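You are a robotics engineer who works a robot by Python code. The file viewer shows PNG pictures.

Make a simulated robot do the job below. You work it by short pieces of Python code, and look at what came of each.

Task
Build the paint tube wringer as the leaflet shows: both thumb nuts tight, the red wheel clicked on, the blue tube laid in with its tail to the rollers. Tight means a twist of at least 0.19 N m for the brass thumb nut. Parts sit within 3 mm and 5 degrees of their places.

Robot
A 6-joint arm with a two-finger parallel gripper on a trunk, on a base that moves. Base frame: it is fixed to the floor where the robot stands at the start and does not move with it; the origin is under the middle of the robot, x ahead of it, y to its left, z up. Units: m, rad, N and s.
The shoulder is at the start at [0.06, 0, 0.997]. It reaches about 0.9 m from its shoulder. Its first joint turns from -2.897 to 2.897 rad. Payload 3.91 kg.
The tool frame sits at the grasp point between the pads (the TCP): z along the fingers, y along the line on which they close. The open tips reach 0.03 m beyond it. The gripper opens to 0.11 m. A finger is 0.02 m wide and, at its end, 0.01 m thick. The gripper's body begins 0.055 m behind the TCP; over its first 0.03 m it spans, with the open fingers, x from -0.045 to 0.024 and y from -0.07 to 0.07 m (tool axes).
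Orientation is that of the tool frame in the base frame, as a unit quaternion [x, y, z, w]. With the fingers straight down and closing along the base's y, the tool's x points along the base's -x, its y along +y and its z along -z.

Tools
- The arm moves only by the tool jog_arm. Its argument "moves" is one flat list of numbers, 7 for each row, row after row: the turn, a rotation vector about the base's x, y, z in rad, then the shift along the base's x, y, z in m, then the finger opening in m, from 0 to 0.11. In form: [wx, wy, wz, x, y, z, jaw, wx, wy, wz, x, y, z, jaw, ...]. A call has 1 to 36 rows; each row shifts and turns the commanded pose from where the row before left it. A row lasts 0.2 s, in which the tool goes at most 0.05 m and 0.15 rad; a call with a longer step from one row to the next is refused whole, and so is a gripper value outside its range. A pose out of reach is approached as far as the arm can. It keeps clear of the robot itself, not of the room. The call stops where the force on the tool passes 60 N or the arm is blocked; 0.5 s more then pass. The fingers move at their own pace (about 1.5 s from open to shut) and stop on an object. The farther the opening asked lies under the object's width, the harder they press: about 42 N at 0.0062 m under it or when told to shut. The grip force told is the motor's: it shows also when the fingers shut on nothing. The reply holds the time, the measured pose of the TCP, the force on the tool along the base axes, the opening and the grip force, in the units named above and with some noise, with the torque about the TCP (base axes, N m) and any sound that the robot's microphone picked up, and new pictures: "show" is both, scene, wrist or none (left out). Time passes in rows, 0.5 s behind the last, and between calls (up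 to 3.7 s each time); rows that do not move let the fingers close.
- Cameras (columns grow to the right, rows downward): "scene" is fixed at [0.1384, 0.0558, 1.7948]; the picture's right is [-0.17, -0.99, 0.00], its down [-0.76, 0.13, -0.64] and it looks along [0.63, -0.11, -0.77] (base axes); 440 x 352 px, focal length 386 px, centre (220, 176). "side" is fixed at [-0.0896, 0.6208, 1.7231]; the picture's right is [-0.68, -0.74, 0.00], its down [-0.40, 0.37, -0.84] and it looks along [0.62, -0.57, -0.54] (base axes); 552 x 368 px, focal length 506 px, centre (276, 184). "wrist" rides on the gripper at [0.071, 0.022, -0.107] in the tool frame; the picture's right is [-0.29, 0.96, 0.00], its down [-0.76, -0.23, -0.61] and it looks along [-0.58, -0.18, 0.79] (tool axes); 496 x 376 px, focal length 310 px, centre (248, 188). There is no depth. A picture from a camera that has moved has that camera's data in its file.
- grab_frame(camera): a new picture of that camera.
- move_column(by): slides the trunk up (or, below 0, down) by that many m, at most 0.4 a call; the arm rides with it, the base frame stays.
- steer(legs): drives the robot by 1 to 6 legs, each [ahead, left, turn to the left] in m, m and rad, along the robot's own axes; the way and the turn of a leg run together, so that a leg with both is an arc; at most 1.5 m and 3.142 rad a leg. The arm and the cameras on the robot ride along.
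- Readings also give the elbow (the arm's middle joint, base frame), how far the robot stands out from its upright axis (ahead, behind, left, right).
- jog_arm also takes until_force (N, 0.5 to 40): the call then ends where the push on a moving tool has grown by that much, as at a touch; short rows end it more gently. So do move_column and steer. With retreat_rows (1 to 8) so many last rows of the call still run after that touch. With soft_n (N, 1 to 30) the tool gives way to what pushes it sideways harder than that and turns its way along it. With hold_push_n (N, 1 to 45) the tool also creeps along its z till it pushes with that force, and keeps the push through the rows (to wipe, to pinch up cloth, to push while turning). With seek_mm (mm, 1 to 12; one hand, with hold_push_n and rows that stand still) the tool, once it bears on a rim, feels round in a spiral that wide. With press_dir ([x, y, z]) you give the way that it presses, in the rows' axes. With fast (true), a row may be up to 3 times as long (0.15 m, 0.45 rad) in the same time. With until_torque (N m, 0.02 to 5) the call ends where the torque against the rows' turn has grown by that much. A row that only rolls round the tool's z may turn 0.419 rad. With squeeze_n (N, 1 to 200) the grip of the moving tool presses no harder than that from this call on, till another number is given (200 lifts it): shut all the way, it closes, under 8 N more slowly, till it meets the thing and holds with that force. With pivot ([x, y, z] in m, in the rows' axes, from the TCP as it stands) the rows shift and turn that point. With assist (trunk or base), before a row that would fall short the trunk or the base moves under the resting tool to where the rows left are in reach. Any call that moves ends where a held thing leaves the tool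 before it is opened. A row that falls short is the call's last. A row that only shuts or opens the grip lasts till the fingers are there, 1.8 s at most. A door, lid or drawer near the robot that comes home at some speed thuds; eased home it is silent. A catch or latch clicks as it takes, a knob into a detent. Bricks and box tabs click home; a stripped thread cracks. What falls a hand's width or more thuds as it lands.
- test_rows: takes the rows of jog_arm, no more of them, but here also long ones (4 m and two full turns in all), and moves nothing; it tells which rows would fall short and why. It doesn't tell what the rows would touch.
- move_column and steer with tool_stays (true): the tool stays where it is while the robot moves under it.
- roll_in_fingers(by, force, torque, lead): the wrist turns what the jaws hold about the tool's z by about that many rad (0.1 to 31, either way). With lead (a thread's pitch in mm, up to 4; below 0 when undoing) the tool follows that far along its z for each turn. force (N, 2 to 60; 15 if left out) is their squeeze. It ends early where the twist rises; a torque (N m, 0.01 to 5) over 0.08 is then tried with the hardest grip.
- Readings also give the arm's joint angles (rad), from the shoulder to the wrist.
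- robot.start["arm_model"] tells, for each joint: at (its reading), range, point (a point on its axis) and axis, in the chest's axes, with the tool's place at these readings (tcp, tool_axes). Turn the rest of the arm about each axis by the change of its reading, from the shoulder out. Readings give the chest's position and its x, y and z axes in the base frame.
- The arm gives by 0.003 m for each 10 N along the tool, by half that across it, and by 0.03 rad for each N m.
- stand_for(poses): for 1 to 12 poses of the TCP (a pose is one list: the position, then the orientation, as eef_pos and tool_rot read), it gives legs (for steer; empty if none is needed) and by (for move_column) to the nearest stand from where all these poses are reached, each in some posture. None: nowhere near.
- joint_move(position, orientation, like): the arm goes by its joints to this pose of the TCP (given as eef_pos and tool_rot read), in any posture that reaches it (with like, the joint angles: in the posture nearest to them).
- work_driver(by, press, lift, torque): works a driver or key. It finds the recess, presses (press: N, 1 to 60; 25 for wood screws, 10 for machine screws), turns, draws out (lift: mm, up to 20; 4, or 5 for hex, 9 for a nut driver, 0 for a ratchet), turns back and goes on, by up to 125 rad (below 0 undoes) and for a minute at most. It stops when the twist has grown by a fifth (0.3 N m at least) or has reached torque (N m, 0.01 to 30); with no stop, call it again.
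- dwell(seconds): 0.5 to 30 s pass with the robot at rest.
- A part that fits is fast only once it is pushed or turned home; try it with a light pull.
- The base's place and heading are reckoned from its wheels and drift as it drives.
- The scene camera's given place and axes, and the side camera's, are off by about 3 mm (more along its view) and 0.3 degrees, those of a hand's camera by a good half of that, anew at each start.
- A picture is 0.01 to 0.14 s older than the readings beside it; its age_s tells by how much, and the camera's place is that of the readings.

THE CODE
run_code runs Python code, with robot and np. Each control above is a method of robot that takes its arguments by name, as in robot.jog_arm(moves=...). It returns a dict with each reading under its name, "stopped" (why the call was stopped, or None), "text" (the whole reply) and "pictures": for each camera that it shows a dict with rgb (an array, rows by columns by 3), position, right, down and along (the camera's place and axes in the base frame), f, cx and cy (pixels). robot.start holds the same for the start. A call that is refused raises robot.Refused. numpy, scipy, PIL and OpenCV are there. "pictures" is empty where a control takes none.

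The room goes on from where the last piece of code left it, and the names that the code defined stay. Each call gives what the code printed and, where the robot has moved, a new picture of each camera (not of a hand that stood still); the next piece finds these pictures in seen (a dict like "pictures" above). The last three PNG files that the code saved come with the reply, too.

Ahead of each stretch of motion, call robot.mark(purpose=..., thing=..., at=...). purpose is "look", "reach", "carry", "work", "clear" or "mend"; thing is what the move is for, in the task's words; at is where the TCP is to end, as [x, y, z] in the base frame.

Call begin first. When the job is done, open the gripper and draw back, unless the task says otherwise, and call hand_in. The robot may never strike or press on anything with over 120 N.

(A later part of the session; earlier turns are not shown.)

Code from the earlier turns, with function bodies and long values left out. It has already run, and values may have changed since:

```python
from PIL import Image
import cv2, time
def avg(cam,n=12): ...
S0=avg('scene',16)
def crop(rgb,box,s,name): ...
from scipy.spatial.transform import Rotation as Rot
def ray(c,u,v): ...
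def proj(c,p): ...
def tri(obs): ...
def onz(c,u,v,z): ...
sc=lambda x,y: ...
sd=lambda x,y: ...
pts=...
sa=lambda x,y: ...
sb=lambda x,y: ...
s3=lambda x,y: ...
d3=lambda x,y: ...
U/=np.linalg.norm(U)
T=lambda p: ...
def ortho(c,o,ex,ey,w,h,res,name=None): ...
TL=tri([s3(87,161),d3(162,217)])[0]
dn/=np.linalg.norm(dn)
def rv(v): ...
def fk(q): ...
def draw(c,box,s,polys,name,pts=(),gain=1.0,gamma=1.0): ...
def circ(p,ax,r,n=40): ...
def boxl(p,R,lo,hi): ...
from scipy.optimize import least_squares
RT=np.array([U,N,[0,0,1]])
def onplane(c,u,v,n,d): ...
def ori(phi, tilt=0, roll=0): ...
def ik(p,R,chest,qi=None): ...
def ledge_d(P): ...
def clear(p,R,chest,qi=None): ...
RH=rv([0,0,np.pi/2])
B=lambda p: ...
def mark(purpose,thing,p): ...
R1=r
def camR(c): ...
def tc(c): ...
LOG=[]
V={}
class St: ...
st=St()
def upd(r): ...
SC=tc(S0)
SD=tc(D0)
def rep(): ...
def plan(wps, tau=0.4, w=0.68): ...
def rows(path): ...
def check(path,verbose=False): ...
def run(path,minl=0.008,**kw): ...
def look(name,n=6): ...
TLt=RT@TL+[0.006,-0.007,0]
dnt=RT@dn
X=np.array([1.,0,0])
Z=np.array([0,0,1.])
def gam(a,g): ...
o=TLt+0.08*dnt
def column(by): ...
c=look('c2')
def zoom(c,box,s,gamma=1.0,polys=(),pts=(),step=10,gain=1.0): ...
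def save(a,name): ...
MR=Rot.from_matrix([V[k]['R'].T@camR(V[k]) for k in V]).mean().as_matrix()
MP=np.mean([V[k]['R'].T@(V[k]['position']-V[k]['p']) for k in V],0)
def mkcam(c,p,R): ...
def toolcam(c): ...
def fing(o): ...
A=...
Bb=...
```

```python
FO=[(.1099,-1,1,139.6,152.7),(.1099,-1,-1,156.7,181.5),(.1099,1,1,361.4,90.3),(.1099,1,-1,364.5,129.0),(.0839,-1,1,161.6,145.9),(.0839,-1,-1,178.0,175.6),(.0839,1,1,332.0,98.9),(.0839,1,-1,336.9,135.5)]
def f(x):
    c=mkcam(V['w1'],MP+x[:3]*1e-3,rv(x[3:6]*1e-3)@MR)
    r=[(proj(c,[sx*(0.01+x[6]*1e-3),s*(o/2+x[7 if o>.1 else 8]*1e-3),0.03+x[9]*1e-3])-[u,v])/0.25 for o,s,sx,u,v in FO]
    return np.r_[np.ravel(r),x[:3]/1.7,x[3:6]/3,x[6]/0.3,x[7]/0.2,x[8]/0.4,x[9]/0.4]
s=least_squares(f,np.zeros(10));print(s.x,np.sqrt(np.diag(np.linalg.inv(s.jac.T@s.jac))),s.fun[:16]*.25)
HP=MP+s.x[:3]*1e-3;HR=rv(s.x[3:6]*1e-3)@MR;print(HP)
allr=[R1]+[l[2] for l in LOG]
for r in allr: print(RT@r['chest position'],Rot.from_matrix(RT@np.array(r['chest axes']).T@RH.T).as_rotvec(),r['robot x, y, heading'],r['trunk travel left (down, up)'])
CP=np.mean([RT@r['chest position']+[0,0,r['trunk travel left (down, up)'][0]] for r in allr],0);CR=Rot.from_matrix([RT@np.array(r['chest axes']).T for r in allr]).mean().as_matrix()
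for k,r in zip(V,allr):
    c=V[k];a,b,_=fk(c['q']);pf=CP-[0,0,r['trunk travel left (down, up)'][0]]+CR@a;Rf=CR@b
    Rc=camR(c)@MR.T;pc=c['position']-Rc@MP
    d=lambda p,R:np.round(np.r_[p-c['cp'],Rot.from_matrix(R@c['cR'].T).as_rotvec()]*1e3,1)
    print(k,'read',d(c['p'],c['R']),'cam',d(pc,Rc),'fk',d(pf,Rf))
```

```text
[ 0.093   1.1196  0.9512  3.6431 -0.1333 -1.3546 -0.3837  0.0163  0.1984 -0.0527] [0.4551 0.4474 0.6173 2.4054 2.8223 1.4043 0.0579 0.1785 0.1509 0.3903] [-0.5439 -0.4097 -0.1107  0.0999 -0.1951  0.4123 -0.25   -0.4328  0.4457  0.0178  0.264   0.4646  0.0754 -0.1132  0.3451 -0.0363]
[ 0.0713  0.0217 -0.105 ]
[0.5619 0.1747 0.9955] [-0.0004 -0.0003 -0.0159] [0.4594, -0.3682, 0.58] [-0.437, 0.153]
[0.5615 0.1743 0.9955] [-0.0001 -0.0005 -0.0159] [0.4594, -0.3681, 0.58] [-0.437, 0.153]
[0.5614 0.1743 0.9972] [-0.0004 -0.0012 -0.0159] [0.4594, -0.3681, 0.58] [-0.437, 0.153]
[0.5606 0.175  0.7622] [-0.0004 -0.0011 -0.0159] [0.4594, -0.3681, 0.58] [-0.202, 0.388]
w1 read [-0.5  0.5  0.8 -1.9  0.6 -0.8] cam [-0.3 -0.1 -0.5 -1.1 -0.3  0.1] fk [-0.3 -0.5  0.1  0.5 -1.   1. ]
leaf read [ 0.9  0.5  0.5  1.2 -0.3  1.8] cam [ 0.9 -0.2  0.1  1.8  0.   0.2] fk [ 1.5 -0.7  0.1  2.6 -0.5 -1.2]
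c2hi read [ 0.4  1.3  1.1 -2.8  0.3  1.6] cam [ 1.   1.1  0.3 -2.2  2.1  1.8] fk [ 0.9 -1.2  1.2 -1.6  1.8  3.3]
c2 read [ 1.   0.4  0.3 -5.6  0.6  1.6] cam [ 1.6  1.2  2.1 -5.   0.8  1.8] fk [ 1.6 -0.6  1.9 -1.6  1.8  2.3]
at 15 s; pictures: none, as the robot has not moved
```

```python
from scipy.ndimage import map_coordinates, gaussian_filter1d
def Rz(d): return rv([0,0,np.radians(d)])
def box(p,R,lo,hi,edges=True,occ=True,skip=None): return dict(k='box',p=np.array(p,float),R=R,lo=np.array(lo,float),hi=np.array(hi,float),edges=edges,occ=occ,skip=skip)
def cyl(p,ax,r,h,rims=(0,1),sides=True,occ=True,edges=True):
    ax=np.array(ax,float);return dict(k='cyl',p=np.array(p,float),ax=ax/np.linalg.norm(ax),r=r,h=h,rims=rims,sides=sides,occ=occ,edges=edges)
def ring(p,ax,r): return cyl(p,ax,r,0,(0,),False,False)
def seg(a,b,n=12): return dict(k='seg',a=np.array(a,float),b=np.array(b,float),occ=False,edges=True,n=n)
def samples(pr,o,ns=None):
    P=[];Tn=[];cnt=[];it=iter(ns) if ns is not None else None
    def num(L,pm):
        n=next(it) if it is not None else int(np.clip(L/np.linalg.norm(pm-o)*310/2.5,2,40));cnt.append(n);return n
    def line(a,b):
        L=np.linalg.norm(b-a);n=num(L,a);t=(np.arange(n)+1)/(n+1);P.append(a+t[:,None]*(b-a));Tn.append(np.tile((b-a)/L,(n,1)))
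    for g in pr:
        if not g['edges']: continue
        if g['k']=='box':
            for i,(a,b) in enumerate(boxl(g['p'],g['R'],g['lo'],g['hi'])):
                if not(g['skip'] and i in g['skip']): line(a,b)
        elif g['k']=='seg': line(g['a'],g['b'])
        else:
            ax=g['ax'];d=o-g['p'];d=d-ax*(d@ax);D=np.linalg.norm(d);e=d/D;f=np.cross(ax,e)
            if g['sides'] and D>g['r']:
                ca=g['r']/D;sa=np.sqrt(1-ca*ca)
                for s in(-1,1): a=g['p']+g['r']*(ca*e+s*sa*f);line(a,a+ax*g['h'])
            for k in g['rims']:
                n=num(6.28*g['r']*1.3,g['p']);t=np.arange(n)*2*np.pi/n
                P.append(g['p']+k*g['h']*ax+g['r']*(np.cos(t)[:,None]*e+np.sin(t)[:,None]*f));Tn.append(-np.sin(t)[:,None]*e+np.cos(t)[:,None]*f)
    return np.vstack(P),np.vstack(Tn),cnt
def visible(pr,o,P,eps=0.00012):
    vis=np.ones(len(P),bool)
    for g in pr:
        if not g['occ']: continue
        if g['k']=='box':
            a=(o-g['p'])@g['R'];d=(P-o)@g['R']+1e-12
            t1=(g['lo']+eps-a)/d;t2=(g['hi']-eps-a)/d
            tn=np.minimum(t1,t2).max(1);tf=np.maximum(t1,t2).min(1)
        else:
            ax=g['ax'];a=o-g['p'];d=P-o;az=a@ax;dz=d@ax+1e-12;ar=a-az*ax;dr=d-dz[:,None]*ax
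            A=(dr**2).sum(1);Bq=dr@ar;C=ar@ar-(g['r']-eps)**2;ds=Bq**2-A*C;sq=np.sqrt(np.maximum(ds,0))
            t1=(eps-az)/dz;t2=(g['h']-eps-az)/dz
            tn=np.maximum((-Bq-sq)/A,np.minimum(t1,t2));tf=np.where(ds>0,np.minimum((-Bq+sq)/A,np.maximum(t1,t2)),-1)
        vis&=~((tn<tf)&(tn<1)&(tf>0))
    return vis
def handocc(p,R,o):
    L=[box(p,R,[-.2,-.09,-.1],[.026,.09,-.0545],False)]
    for s in(-1,1):
        for y1,z1 in((.012,.031),(.021,.012)):
            ys=sorted([s*(o/2-0.0006),s*(o/2+y1)]);L.append(box(p,R,[-.011,ys[0],-.06],[.011,ys[1],z1],False))
    return L
def toolpose(c):
    Rc=camR(c)@MR.T;pc=c['position']-Rc@MP
    return (pc+c['p'])/2,Rot.from_matrix([Rc,c['R']]).mean().as_matrix()
def wcam(c,d=None):
    if 'open' not in c:
        return c if d is None else mkcam(c,c['position']+d[:3]*1e-3,rv(d[3:]*1e-3)@camR(c))
    if 'tp' not in c: c['tp']=toolpose(c)
    p,R=c['tp']
    if d is not None: p=p+d[:3]*1e-3;R=rv(d[3:]*1e-3)@R
    q=mkcam(c,p+R@HP,R@HR);q['tp']=(p,R);return q
def measure(c,pr,rng,thr=4):
    P,Tn,cnt=samples(pr,c['position'])
    occ=pr+(handocc(*c['tp'],c['open']) if 'open' in c else [])
    uv=proj(c,P);t=proj(c,P+1e-4*Tn)-uv;t/=np.linalg.norm(t,axis=1)[:,None]+1e-12;n=np.c_[-t[:,1],t[:,0]]
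    H,W=c['rgb'].shape[:2]
    ok=visible(occ,c['position'],P)&(uv[:,0]>3)&(uv[:,0]<W-3)&(uv[:,1]>3)&(uv[:,1]<H-3)&((P-c['position'])@c['along']>0.02)
    s=np.arange(-rng-1.5,rng+1.51,0.125)
    G=uv[:,None,None,:]+s[None,:,None,None]*n[:,None,None,:]+np.array([-1.,0,1.])[None,None,:,None]*t[:,None,None,:]-0.5
    if 'spl' not in c['hold']:
        from scipy.ndimage import spline_filter
        c['hold']['spl']=[spline_filter(c['rgb'][...,k].astype(float),3) for k in range(3)]
    pf=np.stack([map_coordinates(c['hold']['spl'][k],[G[...,1],G[...,0]],order=3,prefilter=False,mode='nearest').mean(2) for k in range(3)],-1)
    g=np.linalg.norm(gaussian_filter1d(pf,3,axis=1,order=1,mode='nearest'),axis=2)*8
    pk=np.zeros_like(g,bool);pk[:,1:-1]=(g[:,1:-1]>=g[:,:-2])&(g[:,1:-1]>g[:,2:]);pk&=(np.abs(s)<=rng)[None]
    sc_=np.where(pk,g*np.exp(-(s/rng)**2),0);i=np.clip(sc_.argmax(1),1,len(s)-2);ar=np.arange(len(P))
    gm=g[ar,i];off=s[i]+0.125*np.clip(0.5*(g[ar,i-1]-g[ar,i+1])/(g[ar,i-1]-2*gm+g[ar,i+1]-1e-9),-1,1)
    ok&=(sc_.max(1)>0)&(gm>thr)
    return dict(cnt=cnt,ok=ok,n=n[ok],tg=(uv+off[:,None]*n)[ok],w=np.clip(gm[ok]/25,0.3,1))
def fit(model,x0,sig,views,rngs=(4,2.5,1.5,1.2),vs=(0.6,1.5),quiet=False,thr=4):
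    keys=list(x0);xa=np.array([x0[k] for k in keys],float);sg=np.array([sig.get(k,0) for k in keys],float);fr=np.where(sg>0)[0]
    for c in views: c.setdefault('hold',{})
    vsig=[np.repeat(vs if 'open' in c else (5,5),3) for c in views]
    z=np.zeros(len(fr)+6*len(views))
    def un(z):
        x=xa.copy();x[fr]+=z[:len(fr)]*sg[fr]
        return dict(zip(keys,x)),[wcam(c,z[len(fr)+6*i:len(fr)+6*i+6]*vsig[i]) for i,c in enumerate(views)]
    for rng in rngs:
        x,cs=un(z);ms=[measure(c,model(x,c),rng,thr) for c in cs]
        def f(z):
            x,cs=un(z);r=[]
            for c,m in zip(cs,ms):
                P=samples(model(x,c),c['position'],m['cnt'])[0][m['ok']]
                e=((proj(c,P)-m['tg'])*m['n']).sum(1);k=rng/3.5
                r.append(np.sign(e)*k*np.sqrt(np.log1p((e/k)**2))*m['w']/0.5)
            return np.r_[np.concatenate(r),z]
        s=least_squares(f,z,max_nfev=12,method='lm' if False else 'trf');z=s.x
    x,cs=un(z);sd=np.sqrt(np.diag(np.linalg.inv(s.jac.T@s.jac)))
    if not quiet:
        print(' '.join('%s=%.2f(%.2f)'%(keys[j],x[keys[j]],sd[i]*sg[j]) for i,j in enumerate(fr)),'| n',[int(m['ok'].sum()) for m in ms],'rms %.2f'%(0.5*np.sqrt(np.mean(s.fun[:-len(z)]**2))))
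        print('   view corr',[np.round(z[len(fr)+6*i:len(fr)+6*i+6]*vsig[i],1).tolist() for i in range(len(views))])
    return x,cs
def over(c,pr,box_=None,s=None,gamma=1.0,size=(1000,800),pad=12):
    P,Tn,cnt=samples(pr,c['position']);P,_,_=samples(pr,c['position'],[n*2 for n in cnt])
    ok=visible(pr+(handocc(*c['tp'],c['open']) if 'open' in c else []),c['position'],P);uv=proj(c,P[ok]);H,W=c['rgb'].shape[:2]
    uv=uv[(uv[:,0]>0)&(uv[:,0]<W)&(uv[:,1]>0)&(uv[:,1]<H)]
    if box_ is None: box_=(int(max(uv[:,0].min()-pad,0)),int(max(uv[:,1].min()-pad,0)),int(min(uv[:,0].max()+pad,W)),int(min(uv[:,1].max()+pad,H)))
    if s is None: s=max(1,int(min(size[0]/(box_[2]-box_[0]),size[1]/(box_[3]-box_[1]),16)))
    a=zoom(c,box_,s,gamma,step=20 if s<7 else 10)
    for q in (uv-box_[:2])*s-0.5: cv2.circle(a,(int(q[0]*16),int(q[1]*16)),14,(255,0,255),-1,cv2.LINE_AA,4)
    return a
def hcat(L):
    h=max(a.shape[0] for a in L);return np.hstack([np.pad(a,((0,h-a.shape[0]),(0,4),(0,0))) for a in L])
def vcat(L):
    w=max(a.shape[1] for a in L);return np.vstack([np.pad(a,((0,4),(0,w-a.shape[1]),(0,0))) for a in L])
mm=1e-3
def cheek(p,R,x):
    w,t,h,sw,sz,hs,hr=[x[k]*mm for k in('w','t','h','sw','sz','hs','hr')]
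    L=[box(p,R,[-t/2,sw/2,0],[t/2,w/2,h],False),box(p,R,[-t/2,-w/2,0],[t/2,-sw/2,h],False),box(p,R,[-t/2,-w/2,0],[t/2,w/2,sz],False)]
    ol=[(-w/2,0),(w/2,0),(w/2,h),(sw/2,h),(sw/2,sz),(-sw/2,sz),(-sw/2,h),(-w/2,h)]
    for i,(y,z) in enumerate(ol):
        y2,z2=ol[(i+1)%8]
        L+=[seg(p+R@[s*t/2,y,z],p+R@[s*t/2,y2,z2]) for s in(-1,1)]+[seg(p+R@[-t/2,y,z],p+R@[t/2,y,z])]
    return L+[ring(p+R@[0,s*hs/2+x.get('ho',0)*mm,h],R[:,2],hr) for s in(-1,1)]
def m_ch(x,c): return cheek(np.array([x['a'],x['b'],x['z']])*mm,Rz(x['yaw']),x)+cheek(np.array([x['a1'],x['b1'],x['z']])*mm,Rz(x['yaw1']),x)
c=wcam(V['c2']);c2=wcam(V['c2hi'])
for a,b in(((678,287),(711,89)),((863,234),(810,56)),((1404,416),(1118,171))): print(tri([(c,a[0]/3,a[1]/3),(c2,b[0]/3,b[1]/3)]),onz(c,a[0]/3,a[1]/3,.86))
print(onz(c2,1027/3,224/3,.86))
```

```text
(array([0.2398, 0.5531, 0.8478]), [array([0.44, 0.09]), array([-0.24, -0.06])]) [0.235  0.5534 0.86  ]
(array([0.224 , 0.5947, 0.8476]), [array([ 0.47, -0.16]), array([-0.25,  0.1 ])]) [0.2203 0.5926 0.86  ]
(array([0.2605, 0.7423, 0.8448]), [array([ 0.19, -0.15]), array([-0.09,  0.1 ])]) [0.2533 0.7296 0.86  ]
[0.2828 0.702  0.86  ]
at 15 s; pictures: none, as the robot has not moved
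```

```python
w3=lambda k,x,y:(k,x/3,y/3)
OB={k:[('S',)+sc(*a)[1:],('D',)+sd(*b)[1:]] for k,(a,b) in pts.items() if k not in('tray','bush1','bush2','wheel','tubecap')}
for k,o in {'tablecorner':[w3('w1',26,91)],'baseB':[w3('w1',1154,162),w3('c2hi',842,636)],'baseL':[w3('w1',1451,72),w3('c2hi',872,489)],'baseF':[w3('c2hi',658,474)],'baseR':[w3('c2hi',652,625)],
 'rod3':[w3('w1',1275,157)],'rod4':[w3('w1',1270,26)],'rod2':[w3('c2hi',770,594)],'rod1':[w3('c2hi',845,587)],'nut1':[w3('c2hi',679.5,429.5)],'nut2':[w3('c2hi',644.5,155.5),w3('c2',577,347.5)],
 'cheek1a':[w3('c2hi',1118,171),w3('c2',1404,416)],'cheek1b':[w3('c2hi',1027,224)],'cheek2a':[w3('c2hi',810,56),w3('c2',863,234)],'cheek2b':[w3('c2hi',711,89),w3('c2',678,287)],
 'plate1':[w3('c2hi',1268,177)],'plate3':[w3('c2hi',1194,150),w3('c2',1476,338)]}.items(): OB[k]+=o
c=V['leaf']
lf=lambda x,y:('leaf',*proj(c,TLt+0.08*dnt+x*0.0003*X+y*0.0003*dnt))
SL=lambda x,y:('S',*proj(S0,TL-0.01*dn+x*0.0003*U+y*0.0003*dn))
OB['lwheel']=[lf(977,598),SL(977,884),('D',55+688/5,643/5)]
OB['lwheel9']=[lf(342,458),SL(324,743),('D',55+478/5,758/5)]
OB['lBR']=[lf(1382,735),SL(1394,1020),('D',55+810/5,605/5)]
OB['lnut7']=[lf(995,175),SL(993,449),('D',55+548/5,420/5)]
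OB['lBL']=[('S',309/3,545/3),('D',401/2.6,538/2.6),w3('c2hi',1452,319)]
OB['ledgeR']=[('S',990/3,119/3),('D',677/2.6,179/2.6)]
cams={'S':SC,'D':SD,**V};ck=list(cams);pk=list(OB)
P0=np.array([tri([(wcam(cams[k]),u,v) for k,u,v in OB[n]])[0] for n in pk])
def un(z):
    cs={};g=z[:3]*[8e-3,8e-3,8e-3];G=rv([0,0,g[2]]);o=np.array([.56,.18,0])
    for i,k in enumerate(ck):
        d=z[3+6*i:9+6*i]*np.repeat((0.6,1.8) if k in V else (3.5,5),3);q=wcam(cams[k],d)
        if k not in V: q=mkcam(q,G@(q['position']-o)+o+[g[0],g[1],0],G@camR(q))
        cs[k]=q
    return cs,P0+z[3+6*len(ck):].reshape(-1,3)*0.01
def f(z):
    cs,P=un(z)
    return np.r_[np.ravel([(proj(cs[k],P[i])-[u,v])/0.35 for i,n in enumerate(pk) for k,u,v in OB[n]]),z[:3+6*len(ck)]]
s=least_squares(f,np.zeros(3+6*len(ck)+3*len(pk)),loss='soft_l1');cs,P=un(s.x)
print(s.x[:3],s.x[3:3+6*len(ck)].reshape(-1,6))
for i,n in enumerate(pk): print(n,P[i],np.round([np.linalg.norm(proj(cs[k],P[i])-[u,v]) for k,u,v in OB[n]],1))
SCc,SDc=cs['S'],cs['D']
x0=dict(a=231.9,b=573.9,z=778,yaw=21,a1=273,b1=722,yaw1=32,w=63,t=15,h=70,sw=11.5,sz=24,hs=44,hr=3.6,ho=0)
x,cc=fit(m_ch,x0,{k:(5 if k in('z','h','sz') else 2) for k in x0},[V['c2'],V['c2hi']])
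save(vcat([over(c,m_ch(x,c),size=(1500,700)) for c in cc]),'a.png')
```

```text
[-0.0252 -0.4204 -0.4922] [[ 0.8048 -0.0107 -1.0118 -0.5836  0.0393 -0.2133]
 [-0.8271 -0.1609  0.4978  0.0437  0.4719 -0.4982]
 [ 0.0538  0.9047  0.1259  0.3213 -0.007  -0.5215]
 [ 0.0939 -0.6516 -0.9438 -0.4767 -0.2776  0.047 ]
 [-0.2863 -0.2943  0.1235 -0.4154 -0.2062 -0.117 ]
 [ 0.131   0.1898  0.5538  0.4348 -0.0577  0.0108]]
tablecorner [1.0954 0.4792 0.7787] [0.2 0.1 0. ]
baseL [0.4745 0.6663 0.793 ] [0.6 0.6 0.1 0.4]
baseF [0.4749 0.5295 0.7922] [0.6 0.5 0.2]
baseR [0.603  0.5278 0.7918] [0.1 0.2 0.1]
baseB [0.6019 0.6655 0.7928] [0.3 0.2 0.1 0. ]
rod1 [0.4886 0.6448 0.8791] [0.5 0.2 0.5]
rod2 [0.4897 0.6013 0.8867] [0.3 0.5 0.2]
rod3 [0.5891 0.643  0.8881] [0.4 0.3 0.2]
rod4 [0.5885 0.5995 0.88  ] [0.2 0.2 0.1]
nut1 [0.4408 0.5423 0.7928] [0.3 0.2 0. ]
nut2 [0.2833 0.5193 0.7921] [0.3 0.1 0.2 0. ]
cheek1a [0.2597 0.7405 0.8475] [0.5 0.3 0.2 0.1]
cheek1b [0.2854 0.7046 0.8501] [0.5 0.1 0.2]
cheek2a [0.2238 0.5944 0.8492] [0.2 0.1 0.2 0.1]
cheek2b [0.2394 0.553  0.8494] [0.3 0.2 0.1 0.1]
plate1 [0.2701 0.8429 0.7895] [0.3 0.7 0.5]
plate2 [0.3678 0.8212 0.8031] [0.2 0.1]
plate3 [0.2613 0.8007 0.7849] [0.8 0.3 0.3 0.1]
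lwheel [0.52   0.7435 1.1405] [0.1 0.5 0.2]
lwheel9 [0.3237 0.7645 1.1775] [0.1 0.2 0.1]
lBR [0.6461 0.7228 1.1039] [0.1 0.4 0.3]
lnut7 [0.5249 0.8083 1.2538] [0.  0.1 0.2]
lBL [0.2251 0.7218 1.103 ] [0.5 0.3 0. ]
ledgeR [1.0878 0.713  1.101 ] [0.5 0.4]
a=231.76(0.52) b=573.88(0.46) z=777.37(1.52) yaw=20.71(0.12) a1=272.91(0.62) b1=722.47(0.73) yaw1=37.96(0.31) w=63.28(0.27) t=13.77(0.09) h=71.06(0.41) sw=11.43(0.10) sz=18.60(0.51) hs=44.12(0.25) hr=3.34(0.06) ho=0.01(0.09) | n [395, 306] rms 0.19
   view corr [[0.1, 0.2, 0.0, 1.1, 0.6, 0.1], [-0.1, -0.2, -0.0, -1.4, 0.5, -0.3]]
at 15 s; pictures: a.png
```

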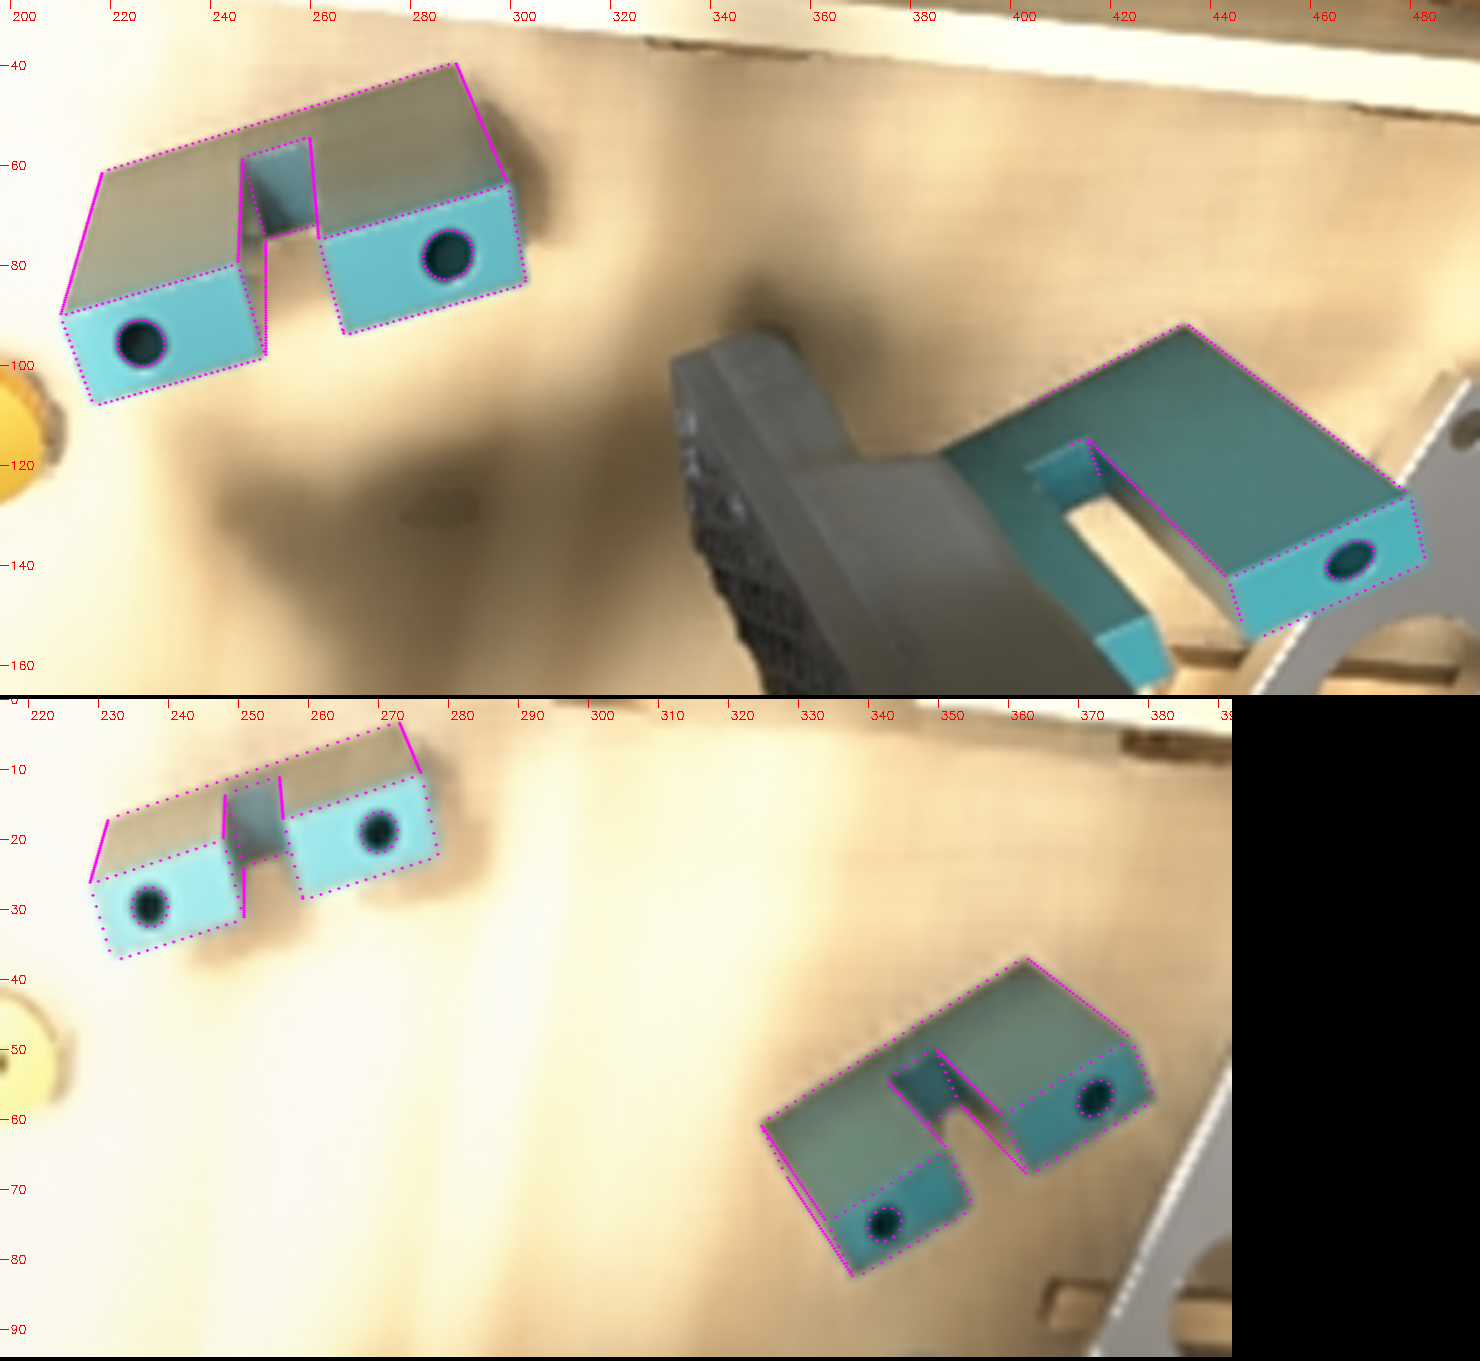

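```python
CH=dict(x);ZT=0.7785;LED=[0.710,1.085,1.102]
def base(x,rods=True,pegs=True,plate=True):
    p=np.array([x['ba'],x['bb'],x['bz']])*mm;R=Rz(x['byaw'])
    L=[box(p,R,np.array([-x['bw']/2,-x['bf'],-x['bt']])*mm,np.array([x['bw']/2,x['bk'],0])*mm,edges=plate)]
    for sx in(-1,1):
        for sy in(-1,1):
            L.append(cyl(p+R@[sx*x['rs']/2*mm,sy*x['hs']/2*mm,0],Z,x['rr']*mm,(x['h1'] if sx==sy else x['h2'])*mm,edges=rods))
        L.append(cyl(p+R@[sx*x['ps']/2*mm,-x['pb']*mm,0],Z,x['pr']*mm,x['ph']*mm,edges=pegs))
    return L
m_b=lambda x,c:base(x)
x0=dict(ba=538.8,bb=622.2,bz=792,byaw=-0.6,bw=128,bf=94,bk=44,bt=13,rs=100,hs=44,rr=2.5,h1=95,h2=87,ps=44,pb=64,pr=2.5,ph=14)
sg=dict(ba=2,bb=2,bz=2,byaw=1,bw=1,bf=1,bk=1,bt=2,rs=1,hs=.1,rr=.5,h1=2,h2=2,ps=2,pb=1,pr=.5,ph=3)
x,cc=fit(m_b,x0,sg,[V['w1'],V['c2hi'],SCc,SDc],rngs=(2,1.5,1.2))
BS=dict(x)
ov=[over(c,m_b(x,c),size=(740,640),gamma=0.8) for c in cc];save(vcat([hcat(ov[:2]),hcat(ov[2:])]),'a.png')
```

```text
ba=537.90(0.60) bb=622.83(0.59) bz=792.92(0.97) byaw=-0.50(0.09) bw=128.76(0.28) bf=94.99(0.25) bk=44.21(0.18) bt=13.06(0.39) rs=99.67(0.32) hs=43.99(0.09) rr=2.43(0.06) h1=93.92(0.75) h2=85.85(0.91) ps=44.06(0.89) pb=64.12(0.28) pr=2.51(0.21) ph=17.32(0.78) | n [168, 259, 178, 157] rms 0.23
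   view corr [[0.2, 0.2, 0.2, 1.1, -0.1, -0.2], [-0.2, -0.3, -0.2, -0.5, 1.4, -0.6], [3.1, 1.4, -3.8, 1.5, 2.1, -0.3], [1.6, 1.9, 0.5, -0.0, 1.4, -1.0]]
at 15 s; pictures: a.png
```

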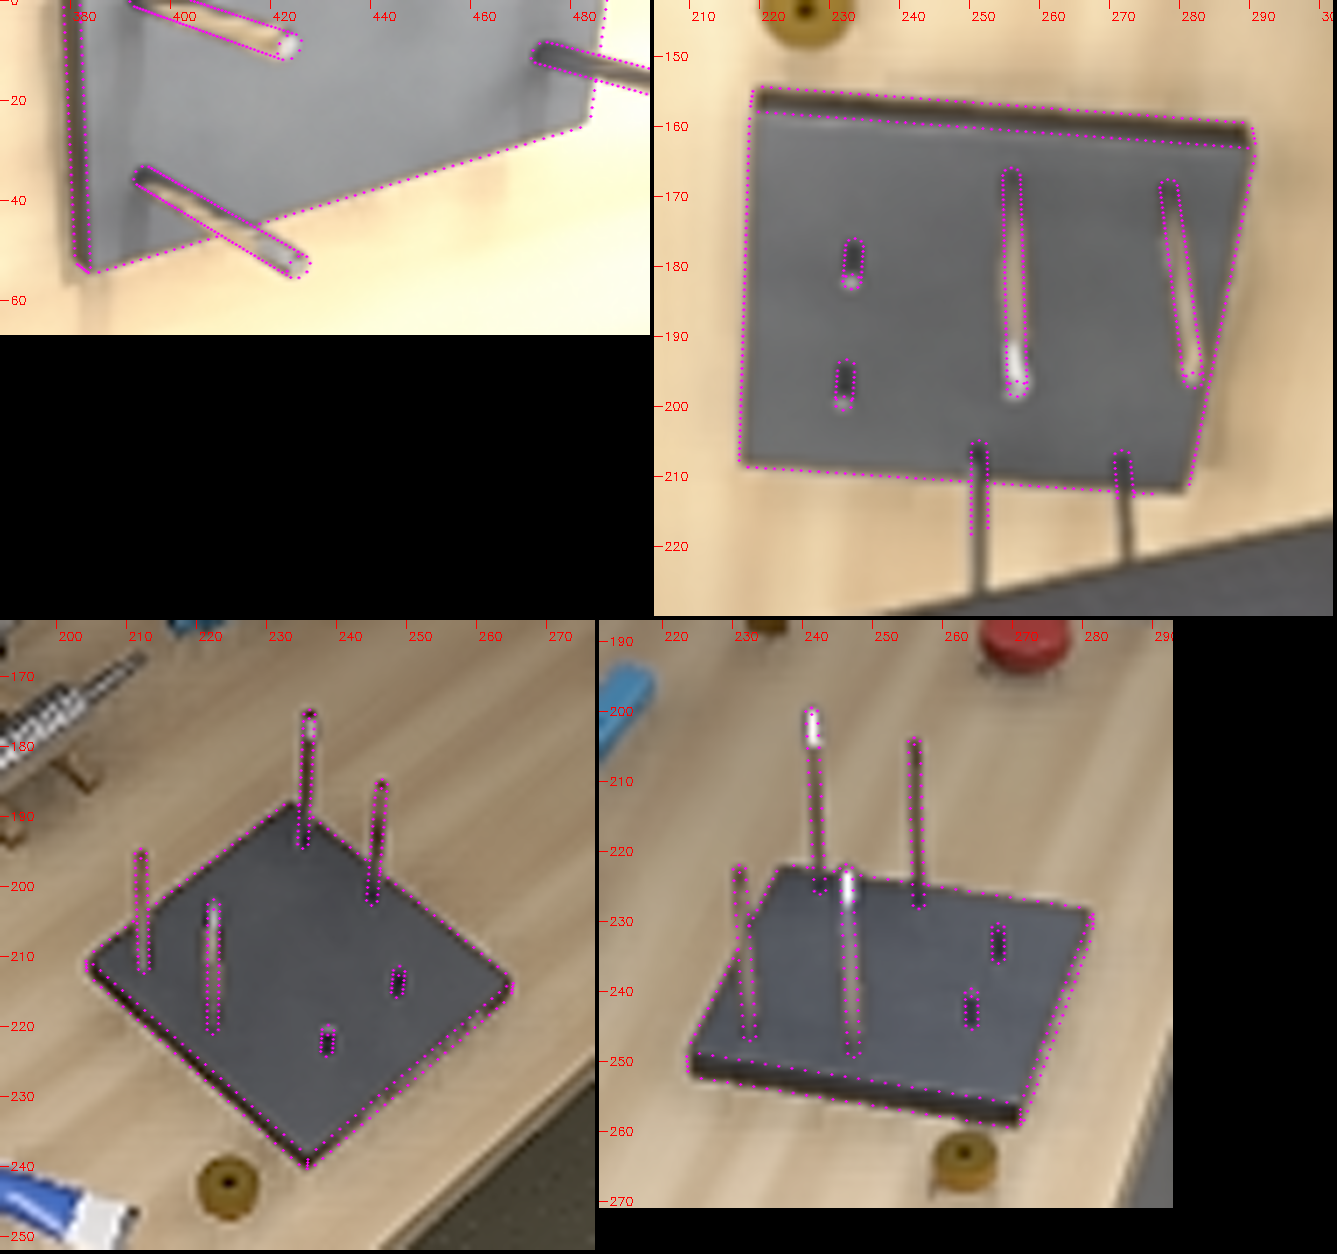

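```python
c=wcam(V['c2'])
print(tri([(c,545/3,14/3),(SCc,100+279/4.5,90+940/4.5),(SDc,120+678/5.5,135+1018/5.5)]))
for z in (0.82,0.83,0.84): print([onz(c,u/3,v/3,z) for u,v in((1050,107),(1450,145),(1050,78),(1450,112))])
save(zoom(c,(150,0,400,60),6),'a.png');save(hcat([zoom(SCc,(135,260,190,325),10),zoom(SDc,(205,290,265,355),10)]),'b.png')
```

```text
(array([0.1909, 0.5222, 0.8397]), [array([-0.99,  7.02]), array([-1.93, -0.49]), array([1.33, 1.09])])
[array([0.1998, 0.6379, 0.82  ]), array([0.2007, 0.7365, 0.82  ]), array([0.1937, 0.6362, 0.82  ]), array([0.1936, 0.7326, 0.82  ])]
[array([0.198 , 0.6349, 0.83  ]), array([0.1989, 0.7293, 0.83  ]), array([0.1922, 0.6332, 0.83  ]), array([0.1921, 0.7256, 0.83  ])]
[array([0.1963, 0.6318, 0.84  ]), array([0.1971, 0.7222, 0.84  ]), array([0.1907, 0.6302, 0.84  ]), array([0.1906, 0.7186, 0.84  ])]
at 15 s; pictures: a.png, b.png
```

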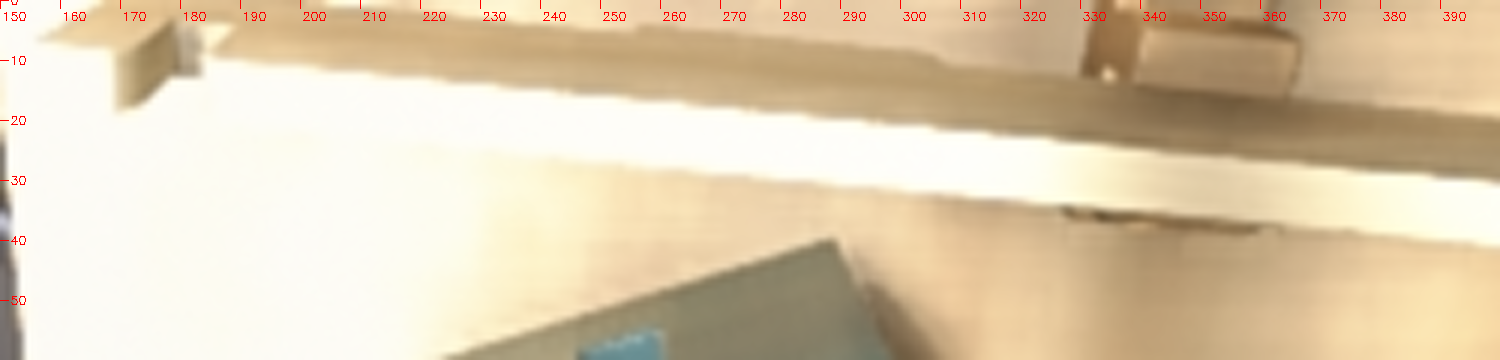

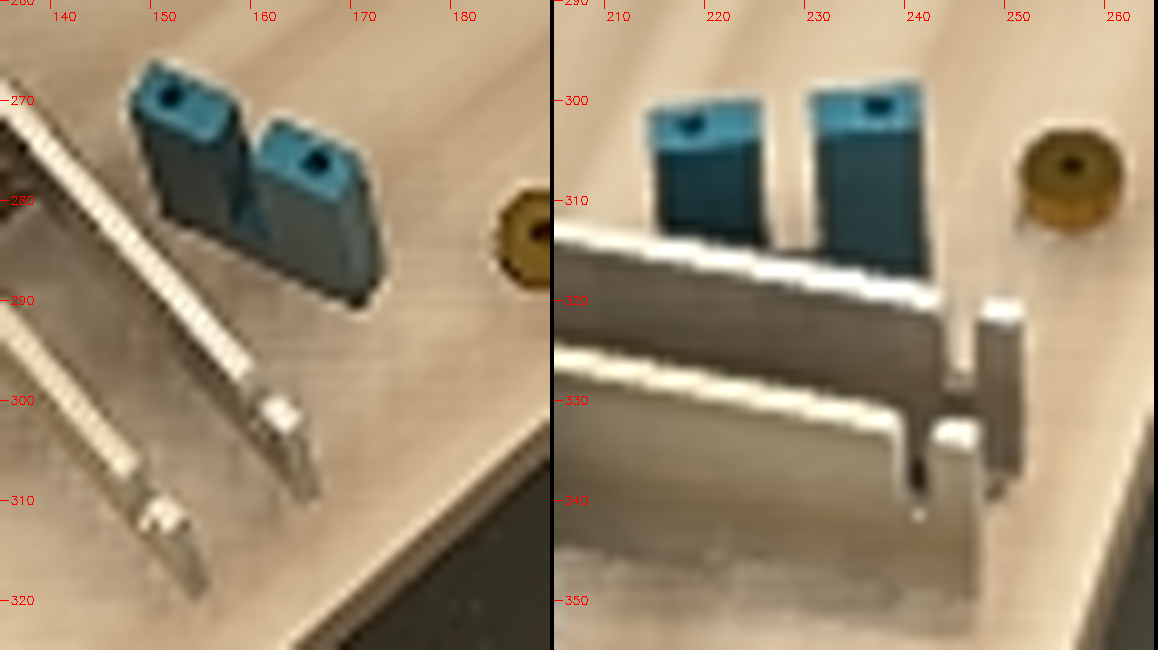

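```python
def shut(j=0.0,**kw):
    r=robot.jog_arm(moves=[0,0,0,0,0,0,j],**kw);upd(r);st.jaw=j;rep();LOG.append((st.cp.copy(),st.cR.copy(),r));return r
g=np.array([0.2318,0.5739,0.845])-[0.0008,0.0005,0];Rg=ori(-180+20.7)
mark('reach','teal side cheek',g)
run(plan([(g+[0,0,0.045],Rg,0.075,0.15),(g,Rg,0.075,0.08)]))
c=look('c2g')
sg={k:(2 if k in('z','h','sz') else 1) for k in CH};sg['ho']=0
x,cc=fit(m_ch,CH,sg,[V['c2g'],V['c2'],V['c2hi']])
p,R=cc[0]['tp'];print('cheek in tool',R.T@(np.array([x['a'],x['b'],x['z']])*mm-p),Rot.from_matrix(R@ori(-180+x['yaw']).T).as_rotvec())
save(over(cc[0],m_ch(x,cc[0]),(100,30,496,260),3),'a.png')
```

```text
rows 7 ikerr 0.0000 ledge 0.077 body 0.121 wall 0.281 tip 0.0365 q [-0.79  0.47  0.    1.16  0.    1.51  1.98]
t 17.1 stop: None | p [0.232  0.5737 0.8459] d(mm) [1.  0.3 0.9] dR(mrad) [0.3 2.8 0.5] F [ 0.5  0.2 -0.4] M [-0.02  0.02  0.  ] open 0.0763 grip 0.0 chest z 0.7623
   > joints allow a turn about the tool's z of: [0.873, -4.887]
c2g cam in cmd frame [ 0.07    0.0216 -0.1079] in read frame [ 0.0714  0.0219 -0.1068] [-0.2907  0.9567 -0.0005 -0.7616 -0.2317 -0.6053 -0.5792 -0.1757  0.796 ]
a=231.40(0.36) b=574.14(0.33) z=777.31(0.78) yaw=20.58(0.08) a1=272.60(0.42) b1=722.55(0.47) yaw1=37.96(0.29) w=63.54(0.17) t=13.24(0.06) h=71.90(0.26) sw=11.50(0.06) sz=19.27(0.26) hs=43.92(0.15) hr=3.40(0.03) | n [460, 401, 310] rms 0.22
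   view corr [[0.6, -0.4, -0.3, 0.6, -2.5, 0.6], [-0.2, 0.4, 0.4, 1.5, 0.6, -0.2], [-0.2, -0.1, -0.1, -1.0, 0.7, -0.4]]
cheek in tool [0.0006 0.0006 0.0687] [0.0006 0.0013 0.0027]
at 17 s; pictures: scene, wrist, side, a.png
```

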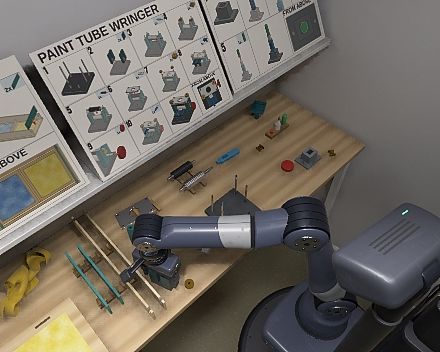

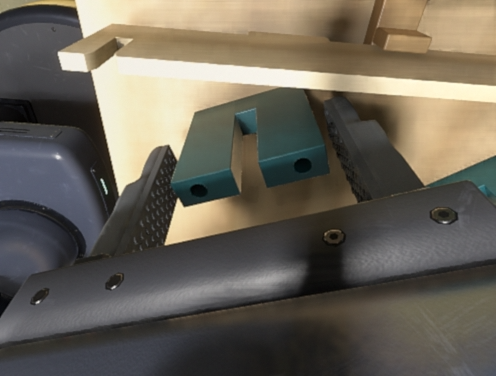

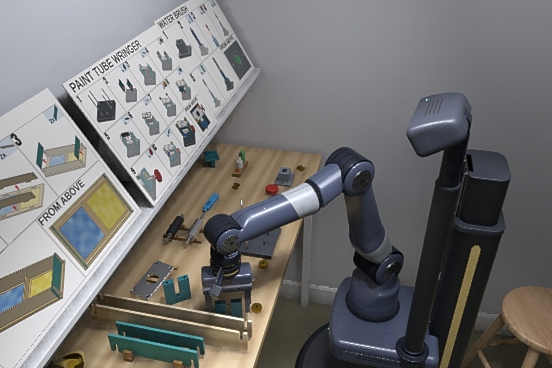

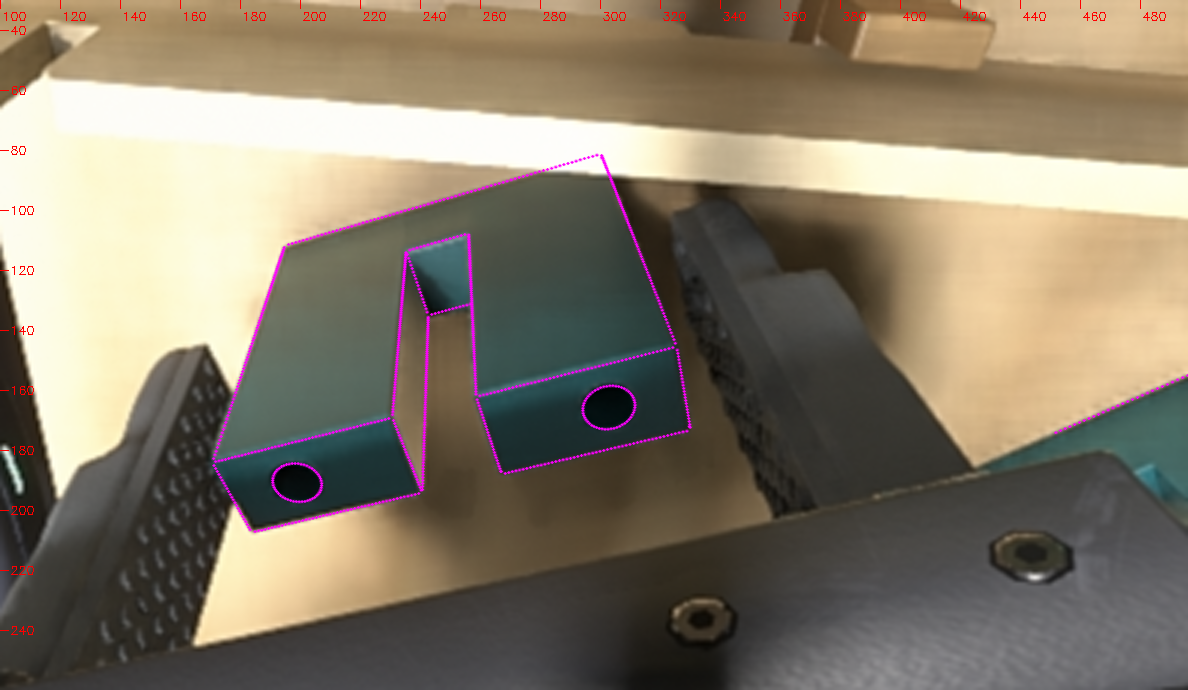

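```python
CH.update(x)
shut(0.05)
assert 0.058<st.r['opening']<0.066
def BP(dx,dy,z): return np.array([BS['ba'],BS['bb'],0])*mm+Rz(BS['byaw'])@[dx,dy,0]+[0,0,z]
Rp=ori(-180+BS['byaw']);t=BP(0.05,0,0.965)-[0.0005,0.0003,0]
mark('carry','teal side cheek',BP(0.05,0,0.86))
run(plan([(st.cp+[0,0,0.06],None,None,0.12),([0.33,0.59,0.98],ori(-166),None,0.22),(t+[-0.02,0,0.015],Rp,None,0.22),(t,Rp,None,0.08)]))
c=look('c2p')
save(zoom(wcam(c),(130,0,400,220),5,0.7,step=20),'a.png')
```

```text
t 17.9 stop: None | p [0.2328 0.5731 0.8436] d(mm) [ 1.8 -0.3 -1.4] dR(mrad) [1.6 1.2 0.5] F [ 0.8  0.1 -0.2] M [ 0.01 -0.03 -0.02] open 0.0638 grip 41.9 chest z 0.7623
   > mean force: [-0.03, 0.06, 0.04]
   > joints allow a turn about the tool's z of: [0.873, -4.887]
rows 15 ikerr 0.0000 ledge 0.021 body 0.127 wall 0.236 tip 0.0423 q [0.05 0.23 0.   1.11 0.   1.8  1.51]
t 19.7 stop: stopped in row 7: the held thing left the tool; the commanded pose is now the measured one | p [0.3292 0.5879 0.973 ] d(mm) [-258.2  -34.2    8. ] dR(mrad) [  1.8   0.9 260.5] F [-0.4 -0.1  1.3] M [ 0.03 -0.04 -0.01] open 0.0506 grip 0.0 chest z 0.7623
   > joints allow a turn about the tool's z of: [1.047, -4.887]
   > stopped in row 7: the held thing left the tool; the commanded pose is now the measured one
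c2p cam in cmd frame [ 0.3316 -0.0336 -0.1124] in read frame [ 0.0705  0.0219 -0.1043] [-0.0357  0.9993 -0.0005 -0.7933 -0.0286 -0.6082 -0.6078 -0.0213  0.7939]
at 20 s; pictures: scene, wrist, side, a.png
```

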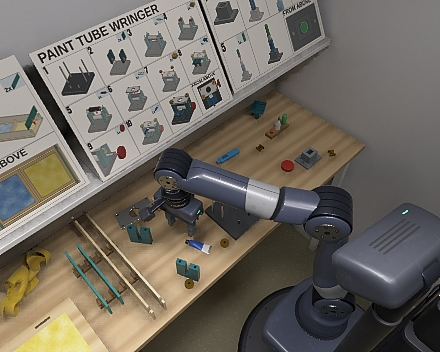

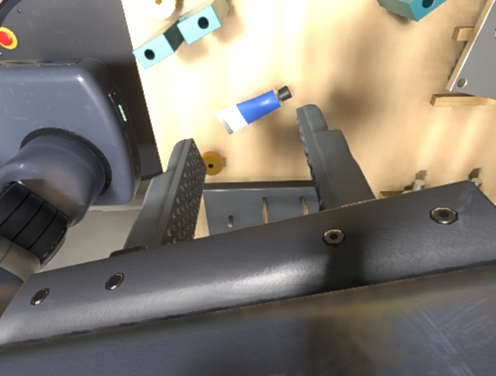

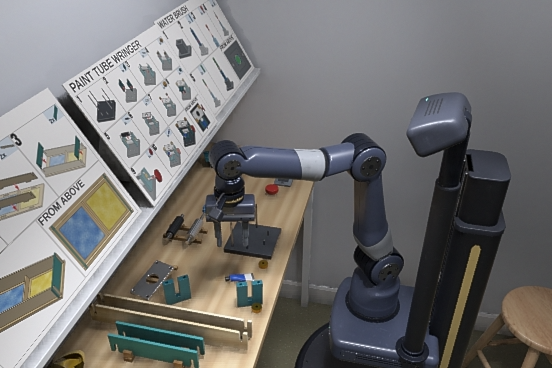

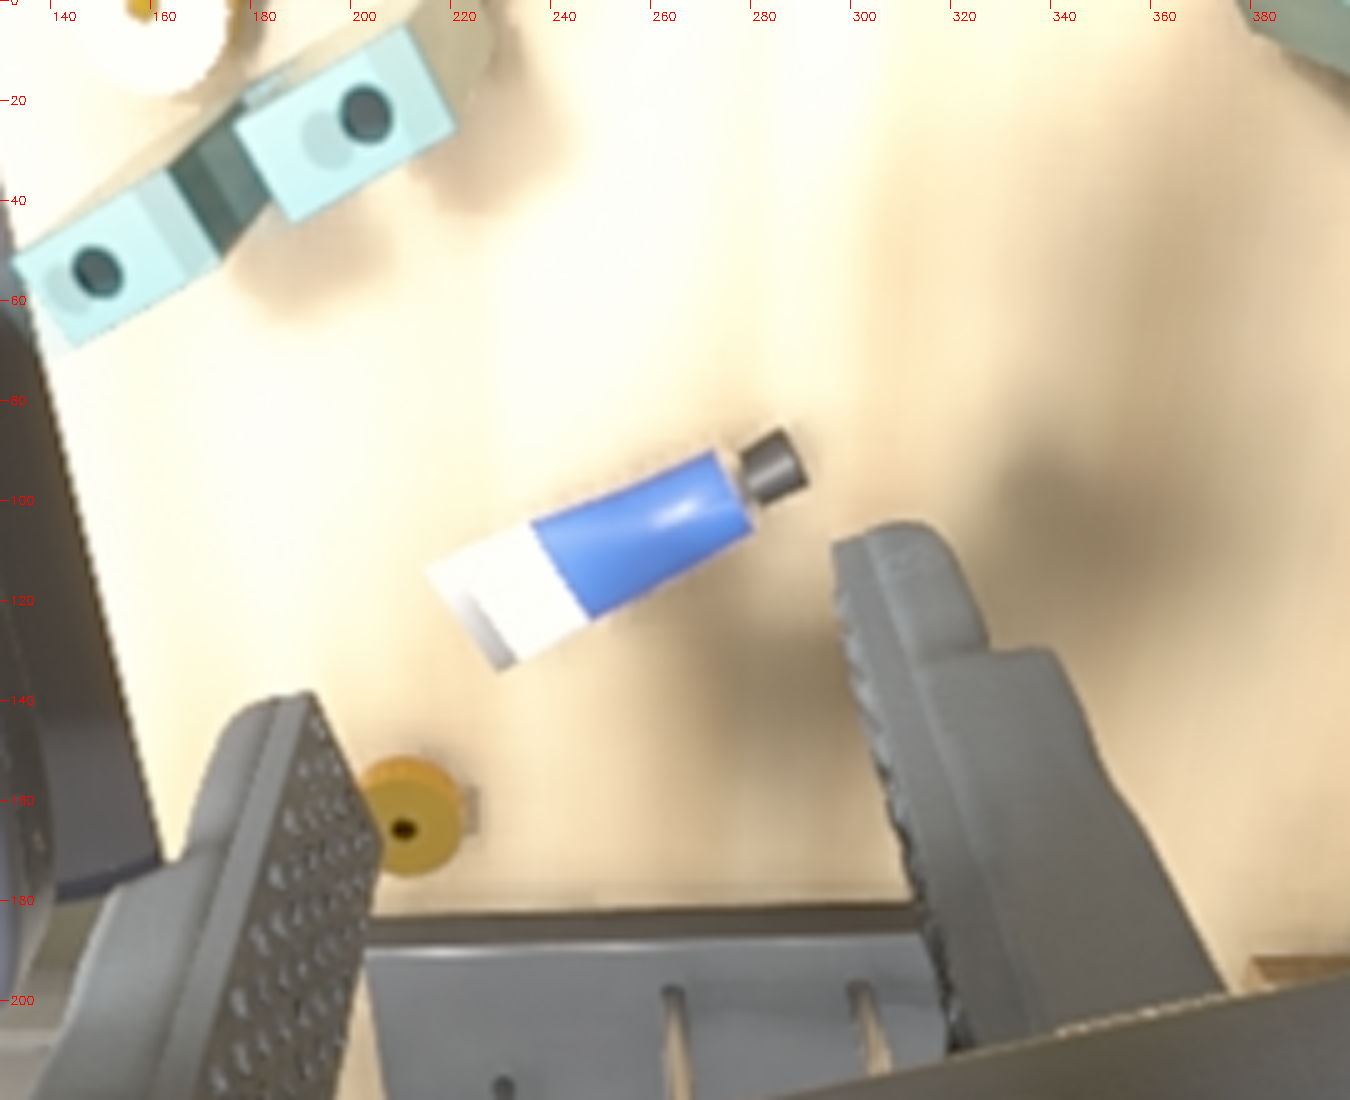

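```python
print(st.r['text']);print(LOG[-2][2]['text'])
st.cp=st.p.copy();st.cR=st.R.copy()
c=look('drop');del V['c2p']
def fixed(n=8):
    a=dict(SCc);a['rgb']=avg('scene',n)['rgb'];a['hold']={};b=dict(SDc);b['rgb']=avg('side',n)['rgb'];b['hold']={};return a,b
a,b=fixed()
save(hcat([zoom(a,(160,235,220,305),11,0.8),zoom(b,(220,260,280,330),11,0.8)]),'a.png')
save(zoom(wcam(c),(100,0,300,150),6,1.3,step=20),'b.png')
```

```text
clock: 19.7
eef_pos: [0.6715, 0.0558, 0.973]
tool_rot: [0.355, 0.935, 0.001, 0.0]
force: [-0.3, 0.3, 1.3]
torque: [-0.02, -0.05, -0.01]
opening: 0.0506
grip_force: 0.0
joint angles: [-0.599, 0.332, 0.0, 0.967, 0.0, 1.84, 1.904]
elbow: [0.5435, -0.2523, 1.118]
joints allow a turn about the tool's z of: [1.047, -4.887]
trunk travel left (down, up): [-0.202, 0.388]
robot x, y, heading: [0.4594, -0.3681, 0.58]
stands out: [0.47, 0.296, 0.341, 0.296]
chest position: [0.4585, -0.3671, 0.7623]
chest axes: [[0.8378, 0.546, -0.0004], [-0.546, 0.8378, -0.0009], [-0.0002, 0.001, 1.0]]
stopped in row 7: the held thing left the tool; the commanded pose is now the measured one
clock: 17.9
eef_pos: [0.6053, 0.1274, 0.8436]
tool_rot: [0.303, 0.953, 0.001, 0.0]
force: [0.5, -0.6, -0.2]
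mean force: [-0.03, 0.06, 0.04]
torque: [-0.02, -0.02, -0.02]
opening: 0.0638
grip_force: 41.9
joint angles: [-0.789, 0.471, 0.0, 1.155, 0.002, 1.513, 1.983]
elbow: [0.5378, -0.1996, 1.0981]
joints allow a turn about the tool's z of: [0.873, -4.887]
trunk travel left (down, up): [-0.202, 0.388]
robot x, y, heading: [0.4594, -0.3682, 0.58]
stands out: [0.455, 0.296, 0.437, 0.296]
chest position: [0.4585, -0.3669, 0.7623]
chest axes: [[0.8378, 0.5459, -0.0005], [-0.5459, 0.8378, -0.0012], [-0.0002, 0.0012, 1.0]]
drop cam in cmd frame [ 0.0705  0.0219 -0.1043] in read frame [ 0.0705  0.0219 -0.1043] [-0.2919  0.9564  0.0011 -0.7588 -0.2309 -0.6092 -0.5823 -0.1786  0.7932]
at 20 s; pictures: a.png, b.png
```

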